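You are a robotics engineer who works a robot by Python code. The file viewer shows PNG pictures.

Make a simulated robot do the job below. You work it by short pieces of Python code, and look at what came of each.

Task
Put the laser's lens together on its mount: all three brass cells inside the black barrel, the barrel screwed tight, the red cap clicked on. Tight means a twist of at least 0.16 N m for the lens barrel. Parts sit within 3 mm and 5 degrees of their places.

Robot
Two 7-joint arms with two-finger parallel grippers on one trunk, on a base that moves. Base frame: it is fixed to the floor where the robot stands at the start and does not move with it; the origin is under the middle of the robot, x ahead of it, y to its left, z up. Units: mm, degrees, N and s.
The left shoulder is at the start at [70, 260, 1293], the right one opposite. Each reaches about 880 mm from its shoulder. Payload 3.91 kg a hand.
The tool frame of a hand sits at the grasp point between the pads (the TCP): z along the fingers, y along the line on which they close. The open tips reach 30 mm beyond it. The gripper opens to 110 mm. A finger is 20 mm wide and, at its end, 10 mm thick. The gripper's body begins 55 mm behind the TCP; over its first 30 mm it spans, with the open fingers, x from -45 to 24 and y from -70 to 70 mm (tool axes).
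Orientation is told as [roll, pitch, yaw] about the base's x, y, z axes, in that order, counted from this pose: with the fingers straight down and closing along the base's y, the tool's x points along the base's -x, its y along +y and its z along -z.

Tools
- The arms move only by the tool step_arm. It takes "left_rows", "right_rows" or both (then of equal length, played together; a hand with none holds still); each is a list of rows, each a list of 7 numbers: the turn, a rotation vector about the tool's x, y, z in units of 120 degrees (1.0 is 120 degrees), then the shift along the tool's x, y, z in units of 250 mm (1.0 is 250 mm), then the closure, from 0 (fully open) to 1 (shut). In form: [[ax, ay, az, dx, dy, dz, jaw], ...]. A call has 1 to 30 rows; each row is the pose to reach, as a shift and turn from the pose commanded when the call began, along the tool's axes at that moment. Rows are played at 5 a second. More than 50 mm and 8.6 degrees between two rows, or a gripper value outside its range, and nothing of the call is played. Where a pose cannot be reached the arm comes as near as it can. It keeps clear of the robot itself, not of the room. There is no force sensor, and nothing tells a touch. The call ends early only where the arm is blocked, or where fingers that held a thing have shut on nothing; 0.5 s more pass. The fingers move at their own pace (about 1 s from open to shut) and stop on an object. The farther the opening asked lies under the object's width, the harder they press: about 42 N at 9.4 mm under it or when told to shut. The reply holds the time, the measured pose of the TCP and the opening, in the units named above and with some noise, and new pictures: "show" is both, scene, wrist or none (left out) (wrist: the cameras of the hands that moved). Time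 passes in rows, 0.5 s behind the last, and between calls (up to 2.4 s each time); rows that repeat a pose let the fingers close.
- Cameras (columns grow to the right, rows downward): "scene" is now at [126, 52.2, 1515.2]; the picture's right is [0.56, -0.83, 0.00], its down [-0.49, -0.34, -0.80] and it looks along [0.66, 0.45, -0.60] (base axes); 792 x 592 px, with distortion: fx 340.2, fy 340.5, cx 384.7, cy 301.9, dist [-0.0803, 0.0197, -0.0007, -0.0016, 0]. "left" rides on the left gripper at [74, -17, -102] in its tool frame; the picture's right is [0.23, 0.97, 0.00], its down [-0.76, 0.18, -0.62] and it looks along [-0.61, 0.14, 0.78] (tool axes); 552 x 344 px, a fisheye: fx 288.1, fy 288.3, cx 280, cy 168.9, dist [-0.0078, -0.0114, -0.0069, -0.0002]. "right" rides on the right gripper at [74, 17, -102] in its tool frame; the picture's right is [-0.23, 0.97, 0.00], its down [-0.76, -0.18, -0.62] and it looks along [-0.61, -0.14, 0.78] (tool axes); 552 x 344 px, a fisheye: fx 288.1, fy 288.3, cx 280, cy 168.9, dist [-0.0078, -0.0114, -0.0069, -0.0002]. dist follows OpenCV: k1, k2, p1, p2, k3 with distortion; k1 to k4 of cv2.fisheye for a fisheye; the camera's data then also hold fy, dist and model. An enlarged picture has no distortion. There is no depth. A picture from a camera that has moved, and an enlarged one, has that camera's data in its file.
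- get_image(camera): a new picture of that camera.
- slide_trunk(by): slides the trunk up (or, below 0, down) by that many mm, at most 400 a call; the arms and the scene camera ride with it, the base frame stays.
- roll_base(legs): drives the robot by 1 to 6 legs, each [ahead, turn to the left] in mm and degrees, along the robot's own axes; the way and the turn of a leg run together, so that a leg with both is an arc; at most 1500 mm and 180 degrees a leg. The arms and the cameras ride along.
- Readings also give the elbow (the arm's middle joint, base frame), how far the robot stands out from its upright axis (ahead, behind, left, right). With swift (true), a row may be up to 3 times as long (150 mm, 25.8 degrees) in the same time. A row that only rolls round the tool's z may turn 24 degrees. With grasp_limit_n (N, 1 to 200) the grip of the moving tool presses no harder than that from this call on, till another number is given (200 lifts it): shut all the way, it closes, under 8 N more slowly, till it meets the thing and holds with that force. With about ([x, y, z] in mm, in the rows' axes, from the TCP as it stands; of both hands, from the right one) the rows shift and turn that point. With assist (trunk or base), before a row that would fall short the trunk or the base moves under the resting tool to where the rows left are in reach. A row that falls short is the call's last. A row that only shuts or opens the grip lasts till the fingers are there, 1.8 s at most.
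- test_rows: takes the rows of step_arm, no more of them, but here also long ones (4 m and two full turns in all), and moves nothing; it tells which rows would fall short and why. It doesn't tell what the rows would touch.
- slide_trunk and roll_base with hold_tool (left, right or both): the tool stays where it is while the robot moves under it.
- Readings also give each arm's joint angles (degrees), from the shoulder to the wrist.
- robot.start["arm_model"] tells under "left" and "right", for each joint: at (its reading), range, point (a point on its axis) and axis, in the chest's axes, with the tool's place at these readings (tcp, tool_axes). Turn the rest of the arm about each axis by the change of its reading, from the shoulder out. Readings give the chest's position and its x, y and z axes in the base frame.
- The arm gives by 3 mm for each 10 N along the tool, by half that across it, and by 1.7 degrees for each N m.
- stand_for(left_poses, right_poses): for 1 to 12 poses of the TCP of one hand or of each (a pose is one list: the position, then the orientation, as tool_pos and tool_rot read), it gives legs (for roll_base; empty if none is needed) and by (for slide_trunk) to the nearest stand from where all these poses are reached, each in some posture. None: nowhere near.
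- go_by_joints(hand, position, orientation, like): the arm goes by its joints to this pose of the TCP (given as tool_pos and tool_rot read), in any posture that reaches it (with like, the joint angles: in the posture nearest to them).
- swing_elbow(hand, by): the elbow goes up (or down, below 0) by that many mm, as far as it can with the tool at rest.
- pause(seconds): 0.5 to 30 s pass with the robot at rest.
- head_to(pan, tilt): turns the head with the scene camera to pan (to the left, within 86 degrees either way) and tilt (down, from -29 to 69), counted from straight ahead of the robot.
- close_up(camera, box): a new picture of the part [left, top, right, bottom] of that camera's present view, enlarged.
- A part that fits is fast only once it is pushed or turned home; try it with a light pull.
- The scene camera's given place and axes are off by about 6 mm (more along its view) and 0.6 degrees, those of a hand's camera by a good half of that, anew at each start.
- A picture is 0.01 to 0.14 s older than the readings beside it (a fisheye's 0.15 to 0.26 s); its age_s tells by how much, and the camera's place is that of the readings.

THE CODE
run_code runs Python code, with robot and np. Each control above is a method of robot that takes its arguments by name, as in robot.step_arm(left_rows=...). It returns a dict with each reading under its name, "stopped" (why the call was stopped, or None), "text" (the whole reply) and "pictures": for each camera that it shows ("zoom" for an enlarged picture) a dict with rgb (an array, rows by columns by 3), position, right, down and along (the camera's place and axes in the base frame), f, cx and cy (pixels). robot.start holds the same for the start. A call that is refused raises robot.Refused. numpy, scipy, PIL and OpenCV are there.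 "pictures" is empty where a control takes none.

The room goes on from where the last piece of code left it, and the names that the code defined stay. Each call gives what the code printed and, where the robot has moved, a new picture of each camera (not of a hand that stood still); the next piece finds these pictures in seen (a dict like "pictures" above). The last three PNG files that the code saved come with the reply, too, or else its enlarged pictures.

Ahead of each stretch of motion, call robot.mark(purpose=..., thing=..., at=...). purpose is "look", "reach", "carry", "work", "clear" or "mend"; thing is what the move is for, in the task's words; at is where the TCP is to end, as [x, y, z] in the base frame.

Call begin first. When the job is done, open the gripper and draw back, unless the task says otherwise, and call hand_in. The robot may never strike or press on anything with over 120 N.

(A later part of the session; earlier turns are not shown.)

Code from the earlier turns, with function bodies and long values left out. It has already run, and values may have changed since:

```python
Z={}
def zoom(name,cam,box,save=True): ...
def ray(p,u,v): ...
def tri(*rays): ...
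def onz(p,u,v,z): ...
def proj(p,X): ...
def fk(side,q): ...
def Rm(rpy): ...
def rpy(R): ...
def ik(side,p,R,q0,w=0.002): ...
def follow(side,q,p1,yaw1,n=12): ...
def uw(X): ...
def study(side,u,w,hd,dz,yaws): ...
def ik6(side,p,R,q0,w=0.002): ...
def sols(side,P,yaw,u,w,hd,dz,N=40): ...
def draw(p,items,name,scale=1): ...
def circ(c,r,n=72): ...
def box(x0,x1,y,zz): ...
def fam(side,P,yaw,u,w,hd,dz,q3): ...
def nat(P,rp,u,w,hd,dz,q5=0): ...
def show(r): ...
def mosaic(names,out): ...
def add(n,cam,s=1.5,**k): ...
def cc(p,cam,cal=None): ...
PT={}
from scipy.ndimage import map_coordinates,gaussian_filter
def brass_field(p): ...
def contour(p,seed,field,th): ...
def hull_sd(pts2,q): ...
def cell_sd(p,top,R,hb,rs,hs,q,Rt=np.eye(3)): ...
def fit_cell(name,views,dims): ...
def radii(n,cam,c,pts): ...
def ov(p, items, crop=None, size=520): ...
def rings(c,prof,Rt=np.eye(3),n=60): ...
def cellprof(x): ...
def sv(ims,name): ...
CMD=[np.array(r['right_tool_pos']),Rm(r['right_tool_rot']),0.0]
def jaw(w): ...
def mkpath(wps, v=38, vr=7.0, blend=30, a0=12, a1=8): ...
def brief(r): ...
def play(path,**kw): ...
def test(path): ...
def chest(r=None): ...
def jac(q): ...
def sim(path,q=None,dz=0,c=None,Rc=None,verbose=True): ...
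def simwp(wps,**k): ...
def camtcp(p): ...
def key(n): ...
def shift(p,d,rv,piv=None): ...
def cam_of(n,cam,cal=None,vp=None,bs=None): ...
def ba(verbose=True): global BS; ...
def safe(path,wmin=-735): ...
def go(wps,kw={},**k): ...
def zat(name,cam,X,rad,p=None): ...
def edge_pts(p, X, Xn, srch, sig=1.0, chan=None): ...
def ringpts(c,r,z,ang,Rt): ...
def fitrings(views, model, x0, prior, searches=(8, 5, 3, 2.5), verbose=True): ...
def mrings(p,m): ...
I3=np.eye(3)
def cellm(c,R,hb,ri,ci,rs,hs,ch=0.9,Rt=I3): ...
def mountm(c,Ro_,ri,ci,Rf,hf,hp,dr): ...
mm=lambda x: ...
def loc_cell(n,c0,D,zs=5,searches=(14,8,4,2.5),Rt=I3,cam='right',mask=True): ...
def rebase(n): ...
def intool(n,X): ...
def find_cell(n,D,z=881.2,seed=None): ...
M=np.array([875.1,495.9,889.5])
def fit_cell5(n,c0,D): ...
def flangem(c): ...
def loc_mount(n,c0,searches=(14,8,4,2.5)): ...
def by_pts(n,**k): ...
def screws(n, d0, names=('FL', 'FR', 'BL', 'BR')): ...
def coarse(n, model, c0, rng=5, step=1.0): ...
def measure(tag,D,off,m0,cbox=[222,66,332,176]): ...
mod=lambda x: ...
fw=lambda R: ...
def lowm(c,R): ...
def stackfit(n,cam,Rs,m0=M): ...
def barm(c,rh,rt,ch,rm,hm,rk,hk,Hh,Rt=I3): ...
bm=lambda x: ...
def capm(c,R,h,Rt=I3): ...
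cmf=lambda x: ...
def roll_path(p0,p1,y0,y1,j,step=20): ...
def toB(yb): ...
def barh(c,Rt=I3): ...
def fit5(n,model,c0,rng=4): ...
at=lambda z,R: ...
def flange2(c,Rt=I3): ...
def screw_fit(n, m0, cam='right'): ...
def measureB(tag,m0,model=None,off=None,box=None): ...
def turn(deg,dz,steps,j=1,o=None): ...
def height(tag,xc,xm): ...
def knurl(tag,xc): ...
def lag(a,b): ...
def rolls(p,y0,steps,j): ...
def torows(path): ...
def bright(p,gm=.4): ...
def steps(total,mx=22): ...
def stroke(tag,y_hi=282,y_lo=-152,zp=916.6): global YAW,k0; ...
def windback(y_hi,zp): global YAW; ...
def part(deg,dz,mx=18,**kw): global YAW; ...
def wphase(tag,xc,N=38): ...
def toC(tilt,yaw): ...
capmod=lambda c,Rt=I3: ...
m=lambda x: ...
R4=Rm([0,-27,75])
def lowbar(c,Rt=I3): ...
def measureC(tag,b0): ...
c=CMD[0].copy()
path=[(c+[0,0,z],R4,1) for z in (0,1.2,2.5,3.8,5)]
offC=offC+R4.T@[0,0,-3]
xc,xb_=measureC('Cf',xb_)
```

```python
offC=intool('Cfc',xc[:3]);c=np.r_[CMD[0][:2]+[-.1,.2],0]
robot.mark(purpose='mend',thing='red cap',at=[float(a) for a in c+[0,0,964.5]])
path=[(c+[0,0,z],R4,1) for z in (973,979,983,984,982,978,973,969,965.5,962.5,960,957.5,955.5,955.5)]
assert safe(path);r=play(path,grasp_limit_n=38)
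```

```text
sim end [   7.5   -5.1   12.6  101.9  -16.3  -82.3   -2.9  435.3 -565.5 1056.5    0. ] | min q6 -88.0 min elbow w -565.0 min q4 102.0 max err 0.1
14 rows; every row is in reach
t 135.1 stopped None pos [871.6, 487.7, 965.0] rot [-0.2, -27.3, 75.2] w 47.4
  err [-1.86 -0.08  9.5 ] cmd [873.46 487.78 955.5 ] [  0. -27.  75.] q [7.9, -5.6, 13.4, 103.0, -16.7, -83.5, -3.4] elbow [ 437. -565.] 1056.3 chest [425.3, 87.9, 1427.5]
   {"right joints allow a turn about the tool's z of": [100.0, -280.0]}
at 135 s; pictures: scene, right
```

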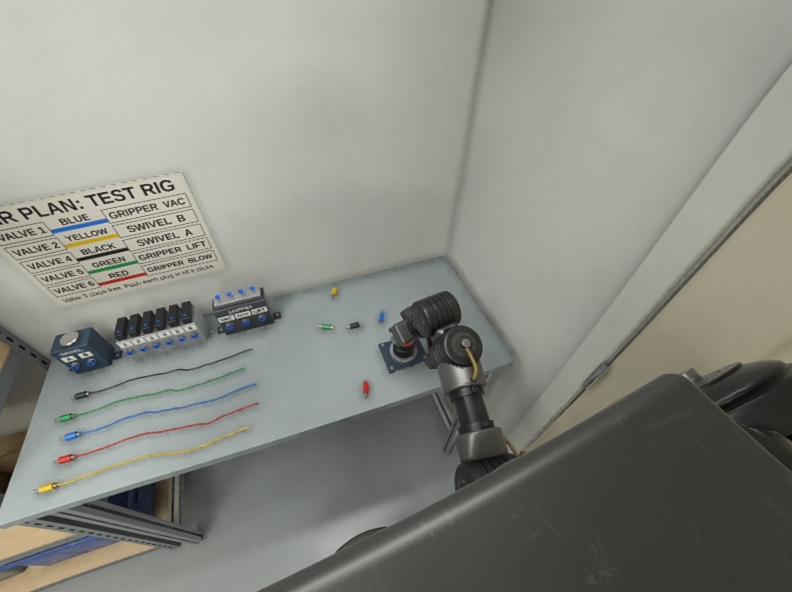

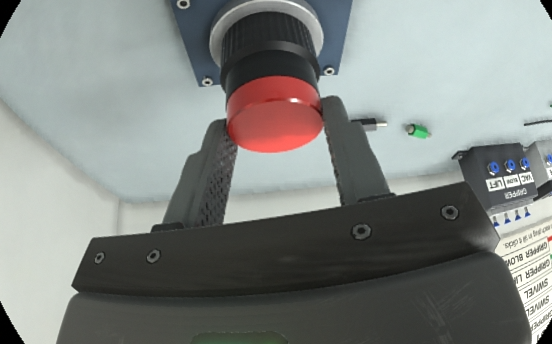

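```python
xc,xb_=measureC('Cg',xb_)
```

```text
tcp [872.28 487.34 963.76] [ -0.22 -27.35  75.14]
fit [874.7  496.69 944.01   0.34   0.06] res [(0, 50, 0.21), (1, 16, 0.09), (2, 39, 0.19)]
fit [874.57 496.6  941.51] res [(0, 49, 0.73), (1, 44, 0.88), (2, 37, 0.54), (3, 56, 0.3)]
cap top - barrel top [0.13 0.09 2.5 ] tilt [0.34 0.06] in tool [ 0.5   0.14 21.99]
at 135 s; pictures: m1.png, m2.png
```

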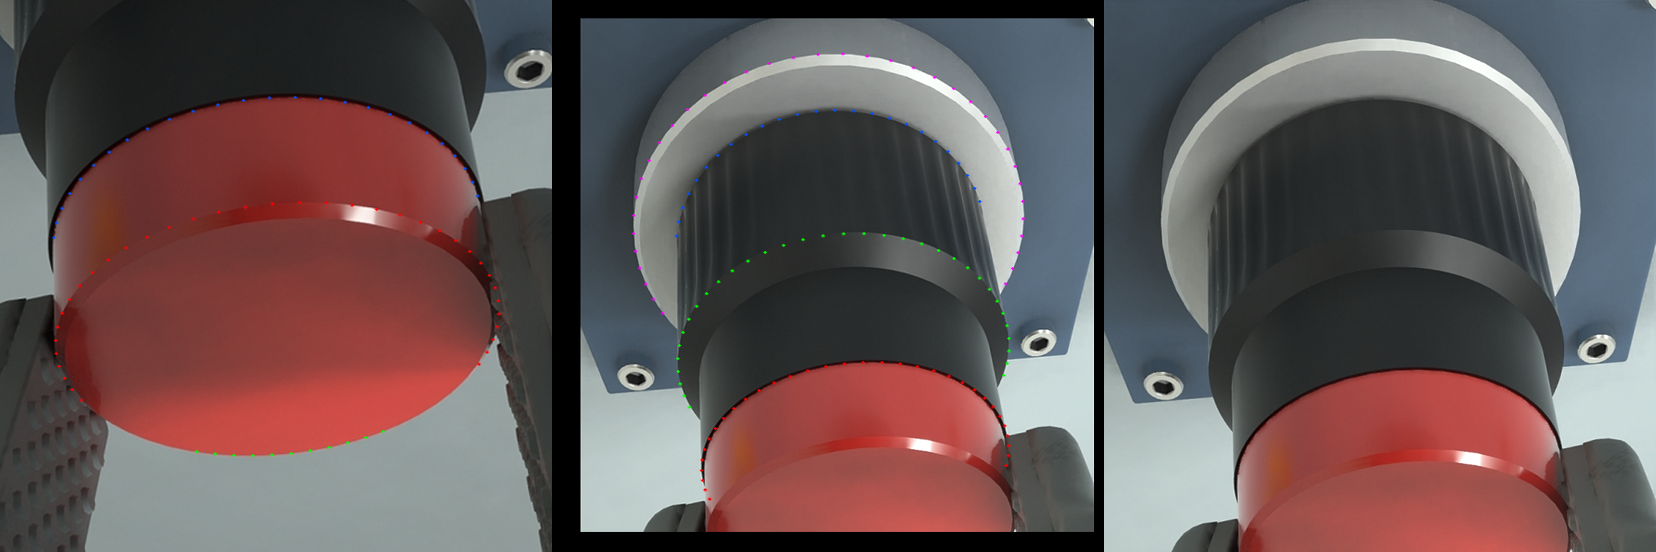

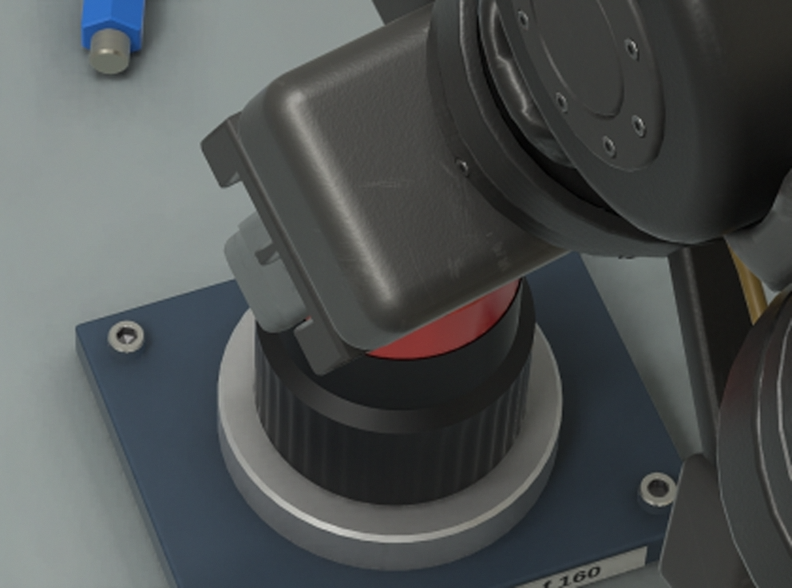

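```python
c=np.r_[CMD[0][:2],0]
robot.mark(purpose='work',thing='red cap',at=[float(a) for a in c+[0,0,969]])
path=[(c+[0,0,959],R4,1),(c+[0,0,962.5],R4,1),(c+[0,0,962.5],R4,jaw(54)),(c+[0,0,964.6],R4,jaw(54))]
assert safe(path);r=play(path)
r=play([(CMD[0],R4,1)],grasp_limit_n=2.5)
```

```text
sim end [   8.1   -5.6   13.3  102.7  -16.6  -83.7   -3.3  437.4 -561.6 1058.7    0. ] | min q6 -84.0 min elbow w -564.0 min q4 102.0 max err 0.1
4 rows; every row is in reach
t 136.4 stopped None pos [873.8, 487.4, 963.5] rot [0.2, -26.7, 75.2] w 54.4
  err [ 0.34 -0.38 -1.1 ] cmd [873.46 487.78 964.6 ] [  0. -27.  75.] q [8.0, -5.8, 13.6, 103.1, -16.7, -84.1, -3.6] elbow [ 441. -561.] 1058.5 chest [426.5, 90.8, 1427.5]
   {"right joints allow a turn about the tool's z of": [140.0, -280.0]}
t 137.7 stopped None pos [873.9, 487.3, 963.9] rot [0.2, -26.7, 75.2] w 47.9
  err [ 0.44 -0.48 -0.7 ] cmd [873.46 487.78 964.6 ] [  0. -27.  75.] q [8.0, -5.8, 13.5, 103.2, -16.7, -84.3, -3.6] elbow [ 441. -561.] 1058.5 chest [426.7, 91.0, 1427.6]
   {"right joints allow a turn about the tool's z of": [140.0, -280.0]}
at 138 s; pictures: scene
```

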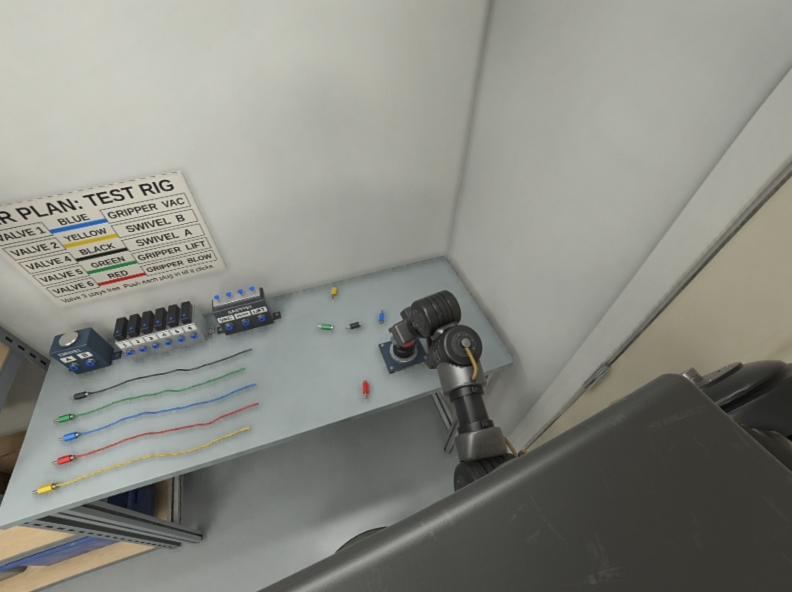

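```python
xc,xb_=measureC('Ch',xb_)
```

```text
tcp [873.22 487.47 964.59] [  0.02 -26.68  75.18]
fit [875.4  496.31 945.68  -0.03   0.21] res [(0, 51, 0.28), (1, 16, 0.25), (2, 39, 0.23)]
fit [875.16 496.04 943.34] res [(0, 49, 0.93), (1, 43, 0.81), (2, 37, 0.49), (3, 56, 0.23)]
cap top - barrel top [0.24 0.27 2.34] tilt [-0.03  0.21] in tool [ 0.35  0.14 20.98]
at 138 s; pictures: m1.png, m2.png
```

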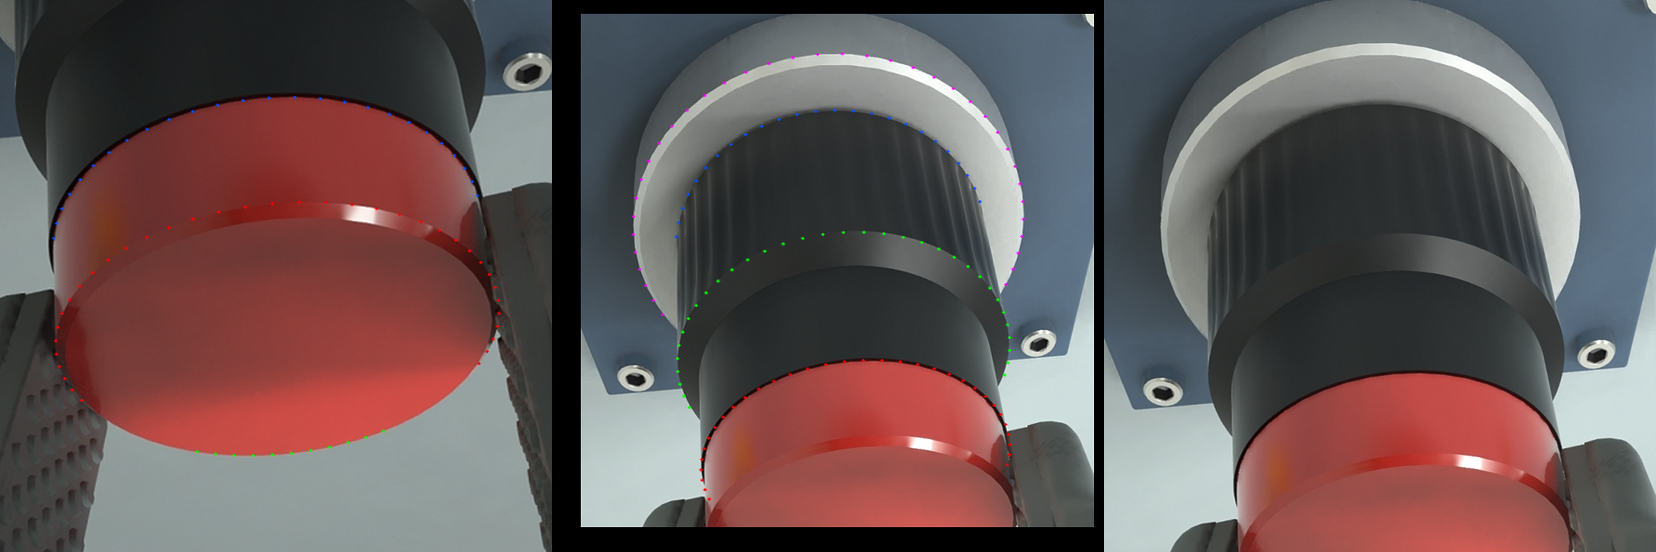

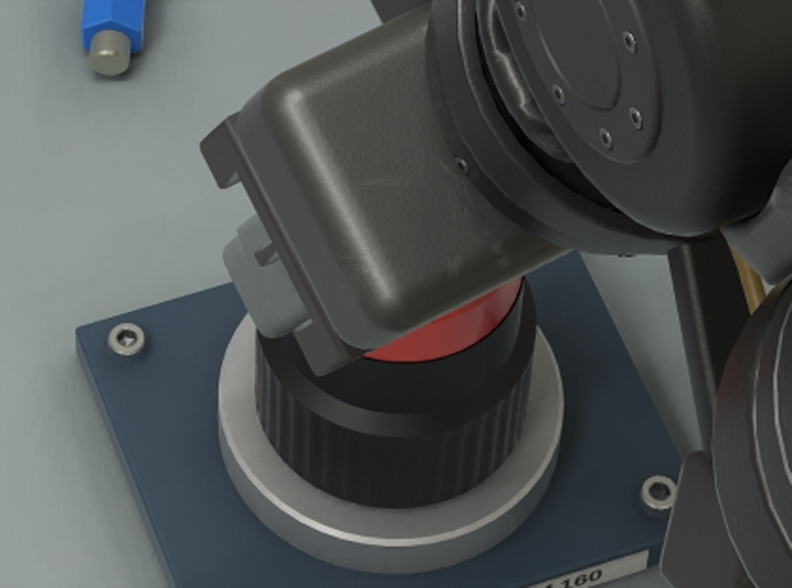

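```python
c=CMD[0].copy()
path=[(c+[0,0,z],R4,1) for z in (1,2,3,4)]
assert safe(path);r=play(path)
```

```text
sim end [   8.    -6.    13.8  103.9  -16.8  -84.6   -3.7  438.9 -558.6 1058.3    0. ] | min q6 -85.0 min elbow w -560.0 min q4 103.0 max err 0.0
4 rows; every row is in reach
t 138.9 stopped None pos [873.3, 486.9, 969.2] rot [-0.2, -26.9, 75.2] w 47.9
  err [-0.16 -0.88  0.6 ] cmd [873.46 487.78 968.6 ] [  0. -27.  75.] q [8.0, -5.9, 13.6, 103.9, -16.8, -84.7, -3.6] elbow [ 436. -559.] 1057.6 chest [426.8, 91.2, 1427.6]
   {"right joints allow a turn about the tool's z of": [160.0, -280.0]}
at 139 s; pictures: scene, right
```

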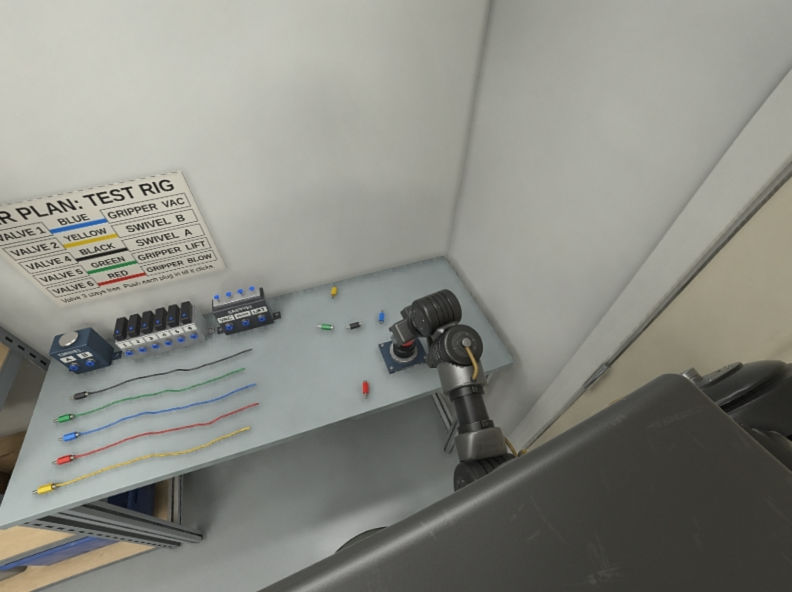

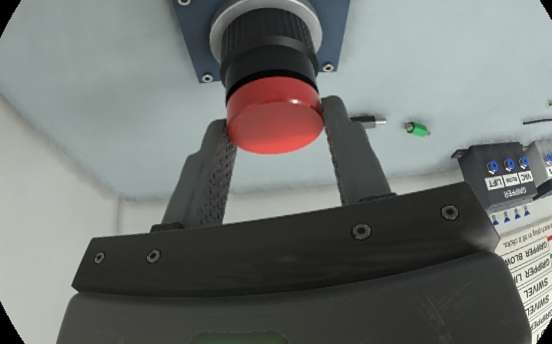

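```python
offC=np.array([.35,.14,21.])+R4.T@[0,0,-2]
xc,xb_=measureC('Ci',xb_)
```

```text
tcp [872.47 486.77 967.8 ] [ -0.17 -26.92  75.43]
fit [874.62 495.46 949.08   0.24  -0.09] res [(0, 53, 0.23), (1, 16, 0.29), (2, 39, 0.2)]
fit [874.74 495.51 941.29] res [(0, 49, 0.49), (1, 42, 0.22), (2, 37, 0.72), (3, 56, 0.51)]
cap top - barrel top [-0.12 -0.04  7.79] tilt [ 0.24 -0.09] in tool [ 0.49  0.17 20.74]
at 139 s; pictures: m1.png, m2.png
```

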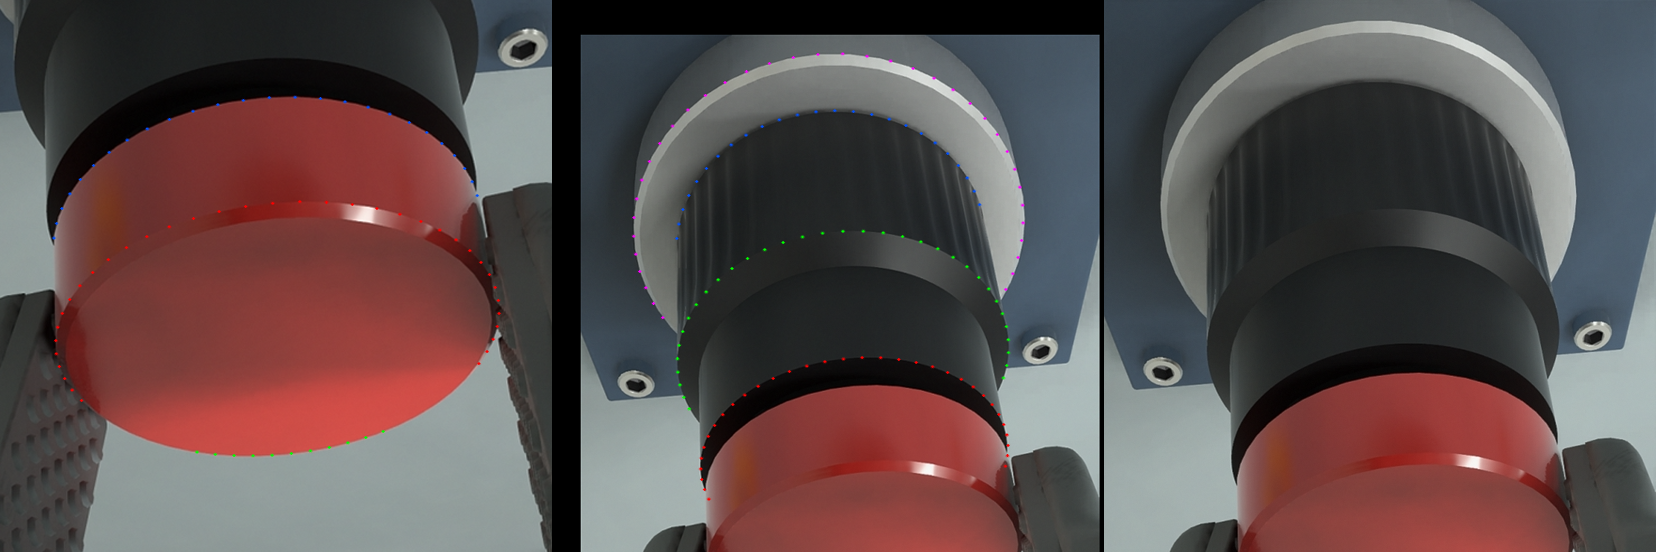

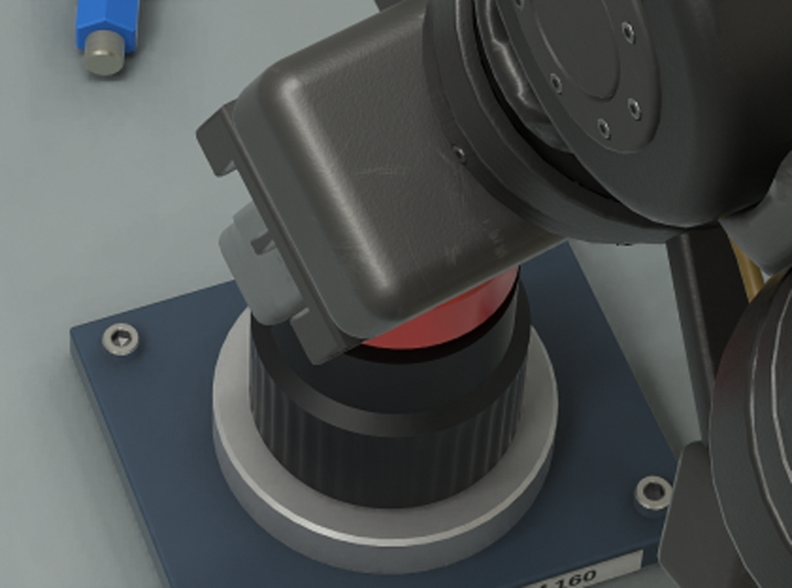

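```python
offC=intool('Cic',xc[:3]);c=np.r_[CMD[0][:2]+[.1,0],0]
robot.mark(purpose='mend',thing='red cap',at=[float(a) for a in c+[0,0,963.8]])
path=[(c+[0,0,z],R4,1) for z in (972,978,982,983,981,977,972,968,964.5,961.5,959,956.5,954.5,954.5)]
assert safe(path);r=play(path,grasp_limit_n=38)
```

```text
sim end [   7.3   -5.1   12.9  101.9  -16.4  -82.    -3.1  435.1 -564.3 1056.9    0. ] | min q6 -87.0 min elbow w -564.0 min q4 102.0 max err 0.1
14 rows; every row is in reach
t 141.7 stopped None pos [873.5, 487.8, 964.2] rot [-0.1, -27.5, 75.2] w 47.2
  err [-0.06  0.02  9.7 ] cmd [873.56 487.78 954.5 ] [  0. -27.  75.] q [7.7, -5.6, 13.4, 102.9, -16.7, -83.1, -3.6] elbow [ 436. -562.] 1058.4 chest [424.9, 87.7, 1427.4]
   {"right joints allow a turn about the tool's z of": [100.0, -280.0]}
at 142 s; pictures: scene, right
```

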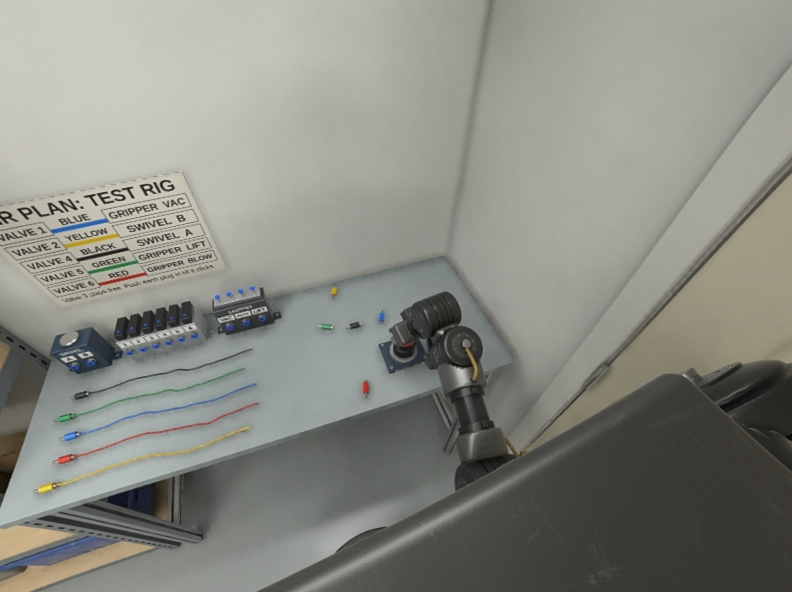

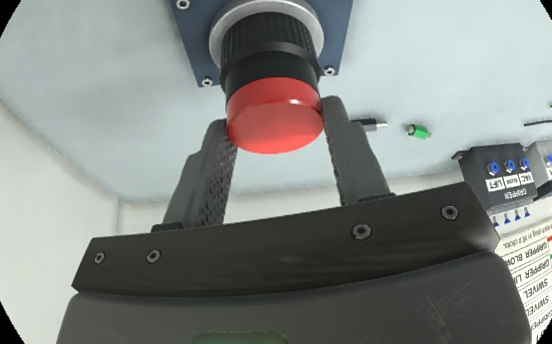

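```python
xc,xb_=measureC('Cj',xb_)
def gap(tag,xc):
    # brightness profile down the front wall below the cap's rim
    p=cc(Z[tag+'c'],'right');d=p['position']-xc[:3];az=np.arctan2(d[1],d[0]);a=az+np.radians(np.arange(-25,25,1.))
    g=p['rgb'].astype(float)[...,1];zs=np.arange(-21,-13.0,.05);pr=[]
    for z in zs:
        q=proj(p,ringpts(xc[:3],25.06,z,a,I3));pr.append(map_coordinates(g,[q[:,1],q[:,0]],order=1).mean())
    dp=np.gradient(gaussian_filter(np.array(pr),2));return round(-14-zs[dp.argmin()],2)
for t,x,cz,ih in [('Cd',[874.12,494.63,945.99],963.28,21.7),('Ce',[875.71,496.12,944.97],957.28,21.96),('Cf',[874.54,496.08,949.74],969.48,21.72),('Cg',[874.7,496.69,944.01],955.5,21.99),('Ch',[875.4,496.31,945.68],964.6,20.98),('Ci',[874.62,495.46,949.08],968.6,20.74),('Cj',xc[:3],CMD[0][2],intool('Cjc',xc[:3])[2])]:
    g_=gap(t,np.array(x));print(t,'gap',g_,'cmd',cz,'cmd - gap - inhand',round(cz-g_-ih*.89,2))
```

```text
tcp [872.94 487.86 963.29] [ -0.16 -27.53  75.3 ]
fit [875.33 497.08 944.51   0.46  -0.12] res [(0, 52, 0.26), (1, 16, 0.02), (2, 39, 0.24)]
fit [875.14 497.05 941.96] res [(0, 49, 0.74), (1, 44, 0.74), (2, 37, 0.5), (3, 56, 0.4)]
cap top - barrel top [0.19 0.03 2.55] tilt [ 0.46 -0.12] in tool [ 0.24  0.09 21.06]
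Cd gap 1.35 cmd 963.28 cmd - gap - inhand 942.62
Ce gap -0.0 cmd 957.28 cmd - gap - inhand 937.74
Cf gap 4.25 cmd 969.48 cmd - gap - inhand 945.9
Cg gap -0.0 cmd 955.5 cmd - gap - inhand 935.93
Ch gap -0.0 cmd 964.6 cmd - gap - inhand 945.93
Ci gap 4.65 cmd 968.6 cmd - gap - inhand 945.49
Cj gap -0.0 cmd 954.5 cmd - gap - inhand 935.76
at 142 s; pictures: m1.png, m2.png
```

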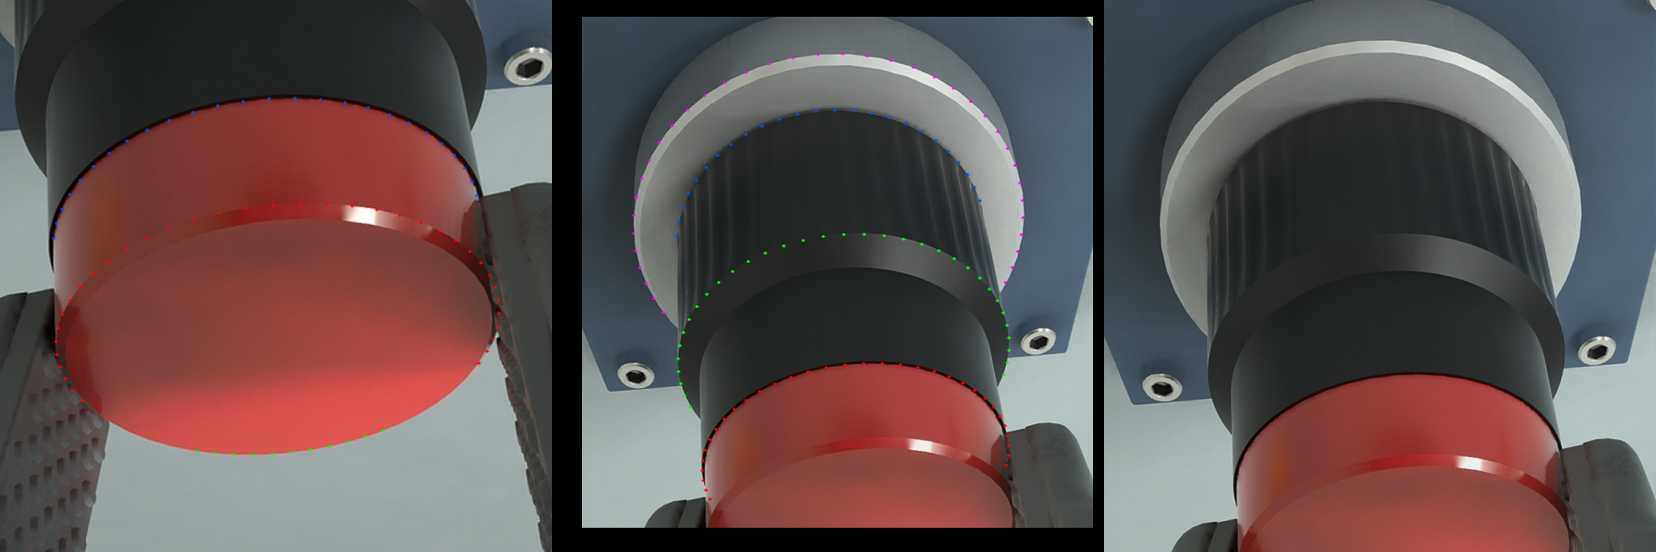

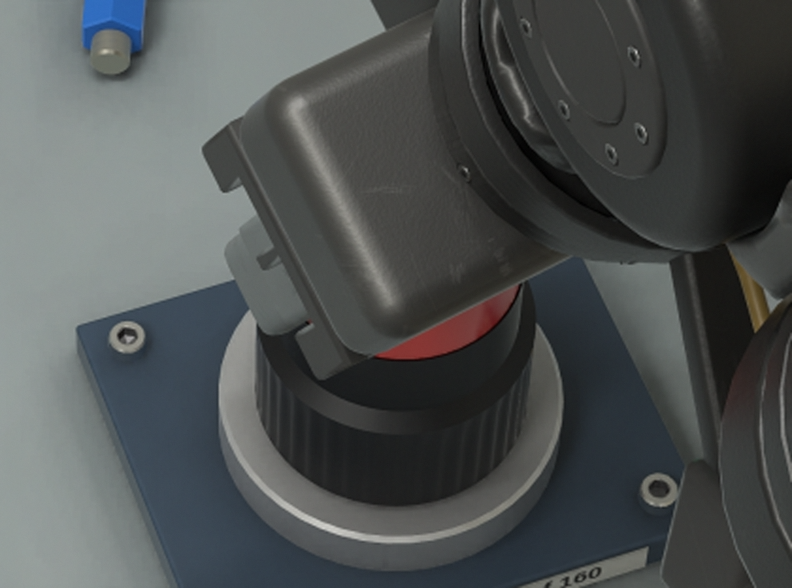

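```python
c=np.r_[CMD[0][:2],0]
robot.mark(purpose='work',thing='red cap',at=[float(a) for a in c+[0,0,965.6]])
path=[(c+[0,0,z],R4,1) for z in (957.5,960.5,962.8,964.3,965.1,965.6)]
assert safe(path);r=play(path)
```

```text
sim end [   8.3   -5.7   13.5  102.8  -16.6  -83.9   -3.5  437.7 -560.8 1058.8    0. ] | min q6 -84.0 min elbow w -564.0 min q4 102.0 max err 0.0
6 rows; every row is in reach
t 143.1 stopped None pos [873.7, 488.1, 964.3] rot [0.0, -27.1, 75.2] w 47.2
  err [ 0.14  0.32 -1.3 ] cmd [873.56 487.78 965.6 ] [  0. -27.  75.] q [7.8, -5.9, 13.5, 103.4, -16.7, -83.8, -3.7] elbow [ 436. -563.] 1058.4 chest [427.8, 90.4, 1427.2]
   {"right joints allow a turn about the tool's z of": [150.0, -280.0]}
at 143 s; pictures: scene
```

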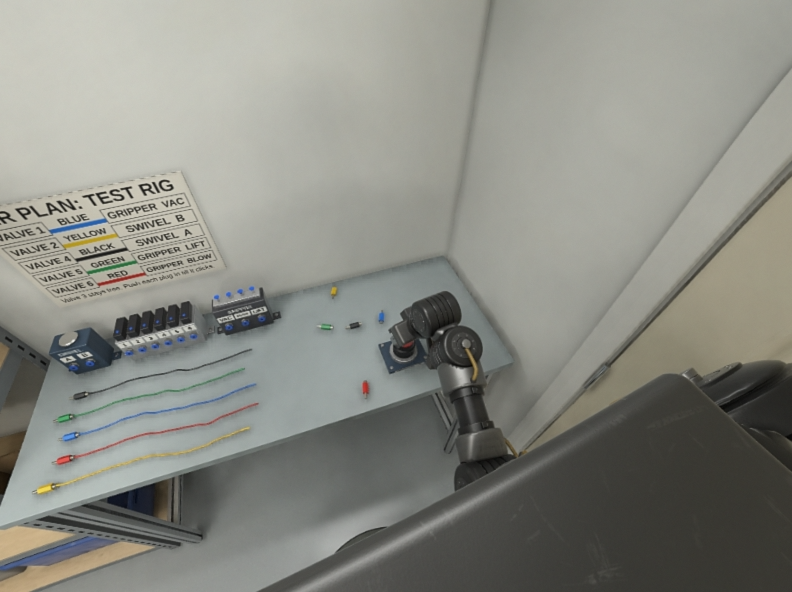

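```python
xc,xb_=measureC('Ck',xb_);g_=gap('Ck',xc);print('gap',g_,'pull mm',CMD[0][2]-g_-intool('Ckc',xc[:3])[2]*.89-945.7)
```

```text
tcp [874.36 487.47 963.63] [ -0.11 -27.04  75.23]
fit [876.58 496.32 944.94  -0.25   0.16] res [(0, 52, 0.27), (1, 16, 0.04), (2, 39, 0.21)]
fit [876.4  496.11 942.45] res [(0, 48, 1.27), (1, 44, 0.86), (2, 37, 0.41), (3, 56, 0.19)]
cap top - barrel top [0.18 0.21 2.49] tilt [-0.25  0.16] in tool [ 0.37  0.16 20.79]
gap -0.0 pull mm 1.395243633728569
at 143 s; pictures: m1.png, m2.png
```

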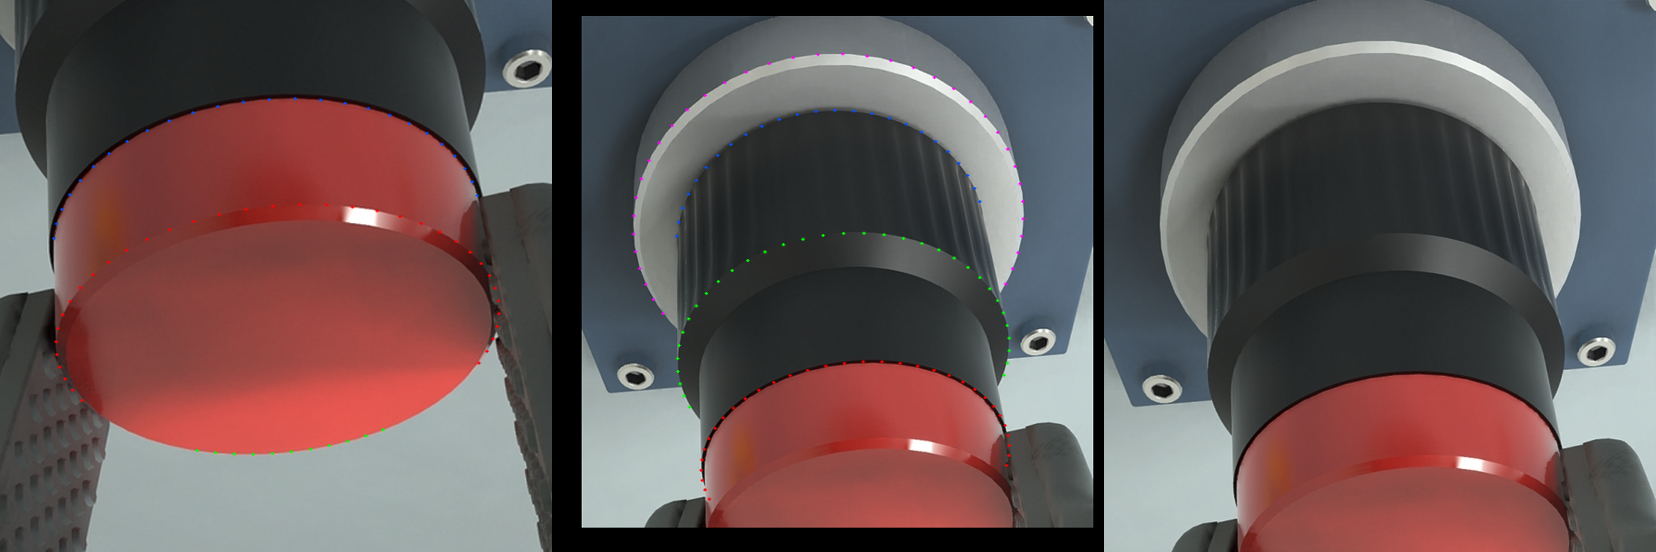

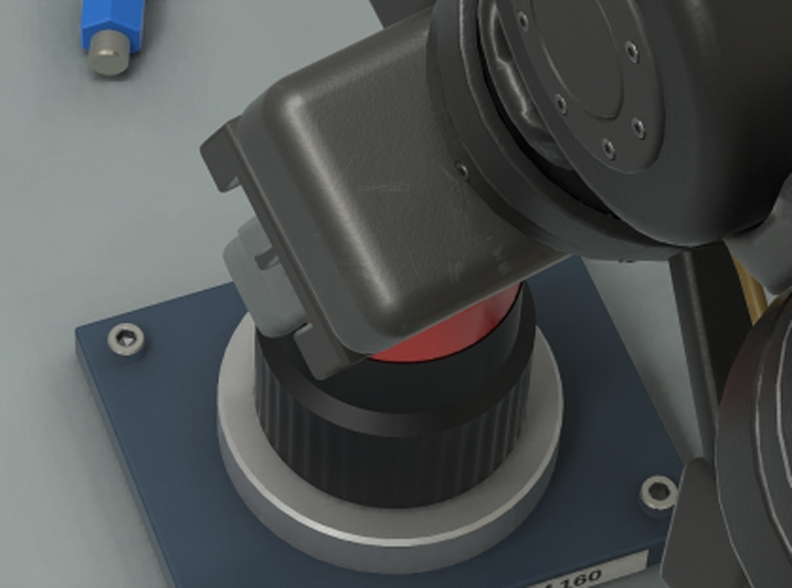

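```python
robot.mark(purpose='clear',thing='red cap',at=[float(a) for a in CMD[0]+[-22,-80,70]])
r=play([(CMD[0],R4,jaw(80))],grasp_limit_n=200)
offC=np.array([.37,.16,22.]);xc,xb_=measureC('Cl',xb_);print('gap',gap('Cl',xc))
```

```text
t 143.9 stopped None pos [874.1, 487.2, 966.7] rot [0.0, -27.1, 75.2] w 80.4
  err [ 0.54 -0.58  1.1 ] cmd [873.56 487.78 965.6 ] [  0. -27.  75.] q [7.9, -6.0, 13.9, 103.6, -16.8, -84.2, -3.9] elbow [ 438. -559.] 1058.5 chest [427.5, 90.5, 1427.4]
   {"right joints allow a turn about the tool's z of": [150.0, -280.0]}
tcp [873.81 488.28 965.71] [ -0.05 -27.09  75.26]
fit [875.16 497.86 944.27  -0.14   0.18] res [(0, 53, 0.24), (1, 16, 0.26), (2, 39, 0.22)]
fit [874.91 497.5  941.97] res [(0, 49, 1.18), (1, 43, 0.83), (2, 37, 0.26), (3, 56, 0.25)]
cap top - barrel top [0.25 0.36 2.3 ] tilt [-0.14  0.18] in tool [ 1.22  1.15 23.46]
gap -0.0
at 144 s; pictures: scene, right, m1.png, m2.png
```

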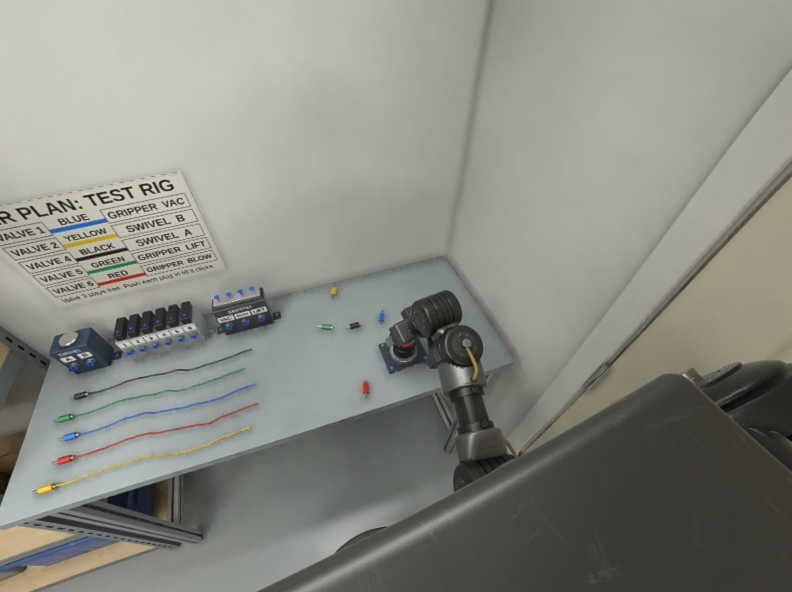

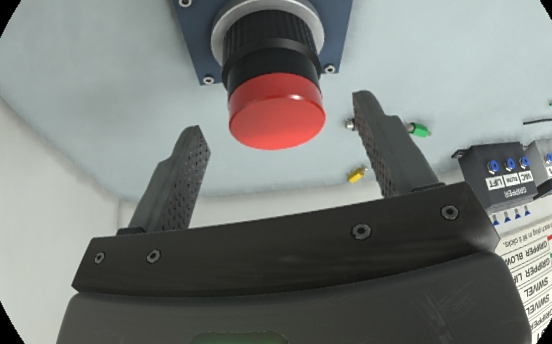

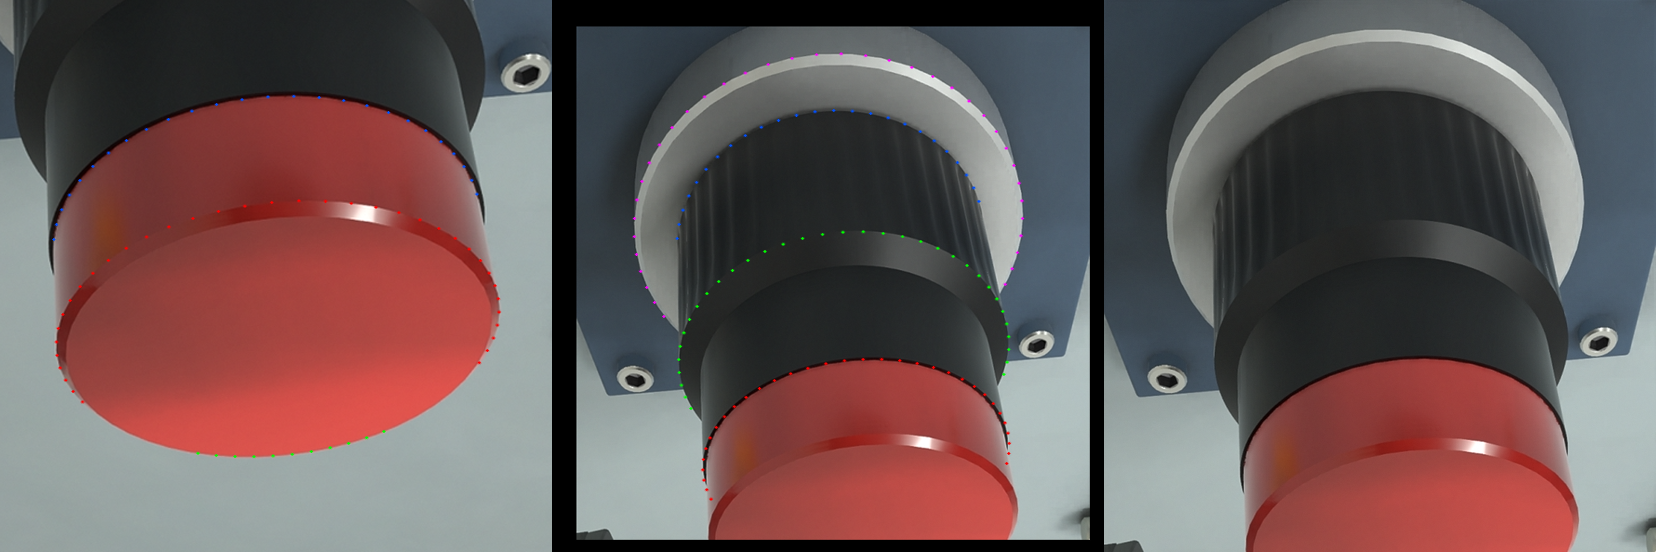

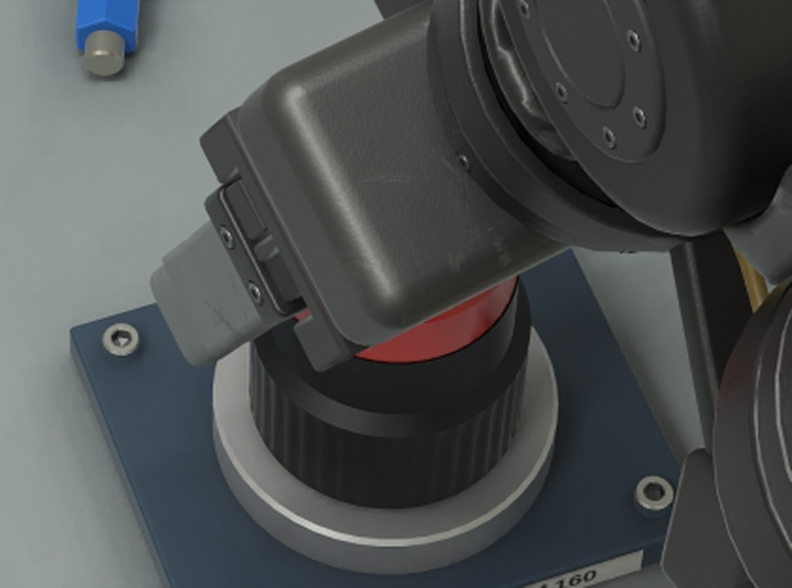

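```python
r=go([(CMD[0]+[-22,-80,70],Rm([0,-38,72]),0.0)],v=30)
```

```text
sim end [  -2.3  -19.8   18.2  128.9   10.1  -85.7  -39.1  364.6 -479.2 1067.1    0. ] | min q6 -86.0 min elbow w -558.0 min q4 105.0 max err 0.1
7 rows; every row is in reach
t 146.7 stopped None pos [850.0, 406.7, 1034.3] rot [-0.3, -37.9, 72.1] w 109.2
  err [-1.56 -1.08 -1.3 ] cmd [ 851.56  407.78 1035.6 ] [  0. -38.  72.] q [-4.2, -9.8, 5.5, 129.1, 28.6, -86.2, -41.7] elbow [ 356. -534.] 1051.5 chest [426.7, 90.2, 1426.5]
   {"right joints allow a turn about the tool's z of": [220.0, 0.0]}
at 147 s; pictures: scene, right
```

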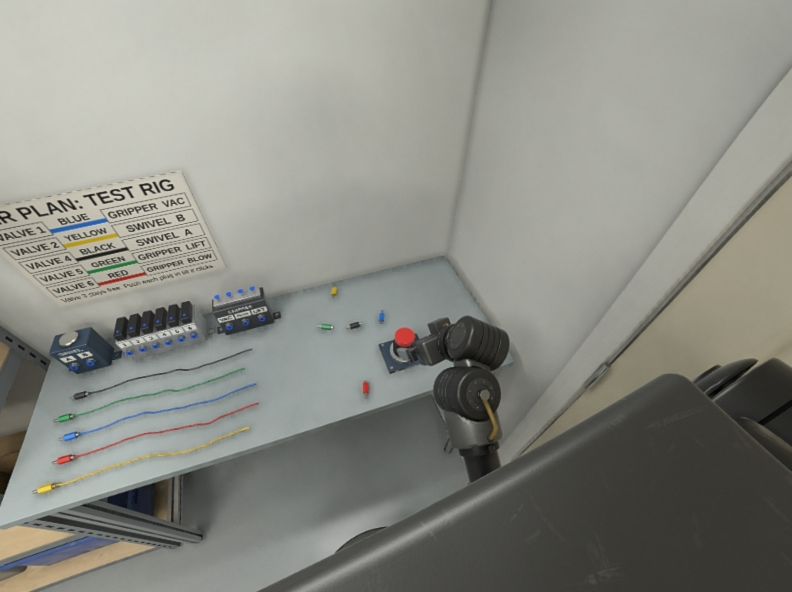

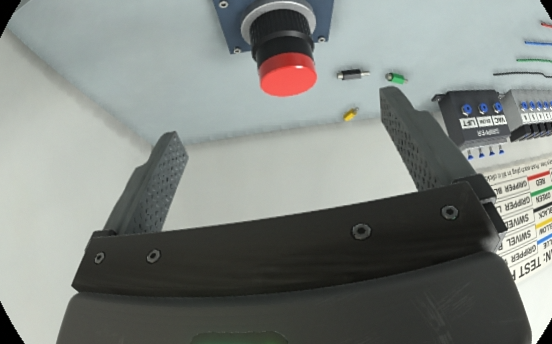

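```python
zoom('End1','scene',[270,250,500,420]);zat('End2','scene',M+[0,0,25],60);mosaic(['End2'],'m2')
p=cc(Z['End1'],'scene');print('blue plug',proj(p,PT['blue']))
for n,(nm,u,v) in dict(green=('A_s_barrel',423,30),black=('A_s_barrel',610,22),red=('A_s_barrel',675,395)).items(): print(n,proj(p,onz(cam_of(nm,'scene'),u,v,867)))
```

```text
blue plug [[382.09 247.63]]
green [[196.34 263.86]]
black [[293.62 259.42]]
red [[328.83 465.81]]
at 147 s; pictures: End1.png, m2.png
```

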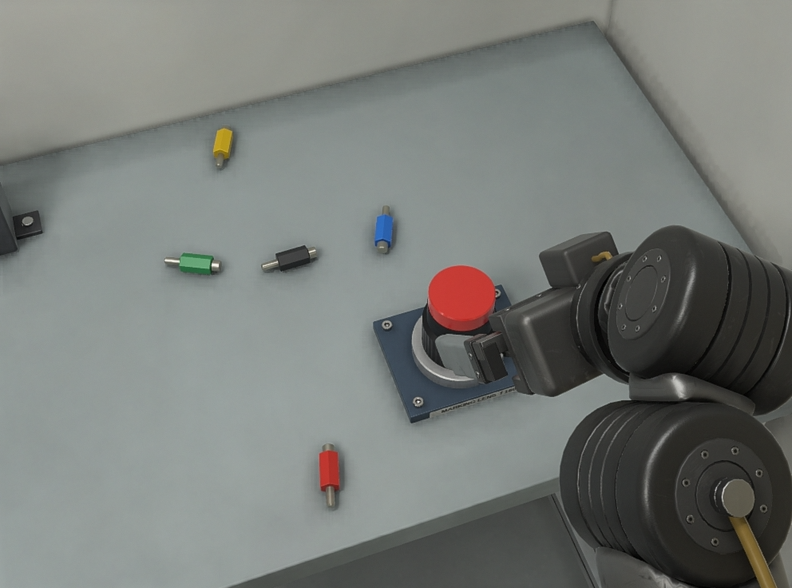

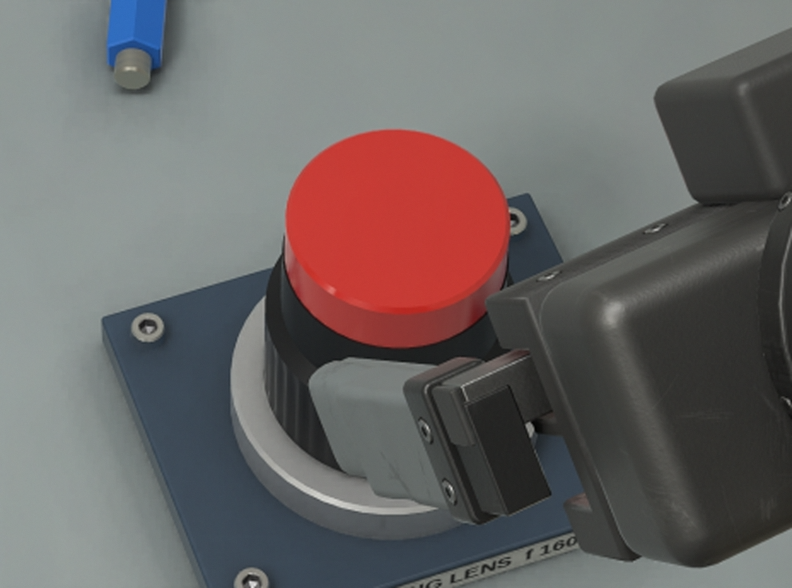

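Request:
hand_in()

```text
Handed in.
```

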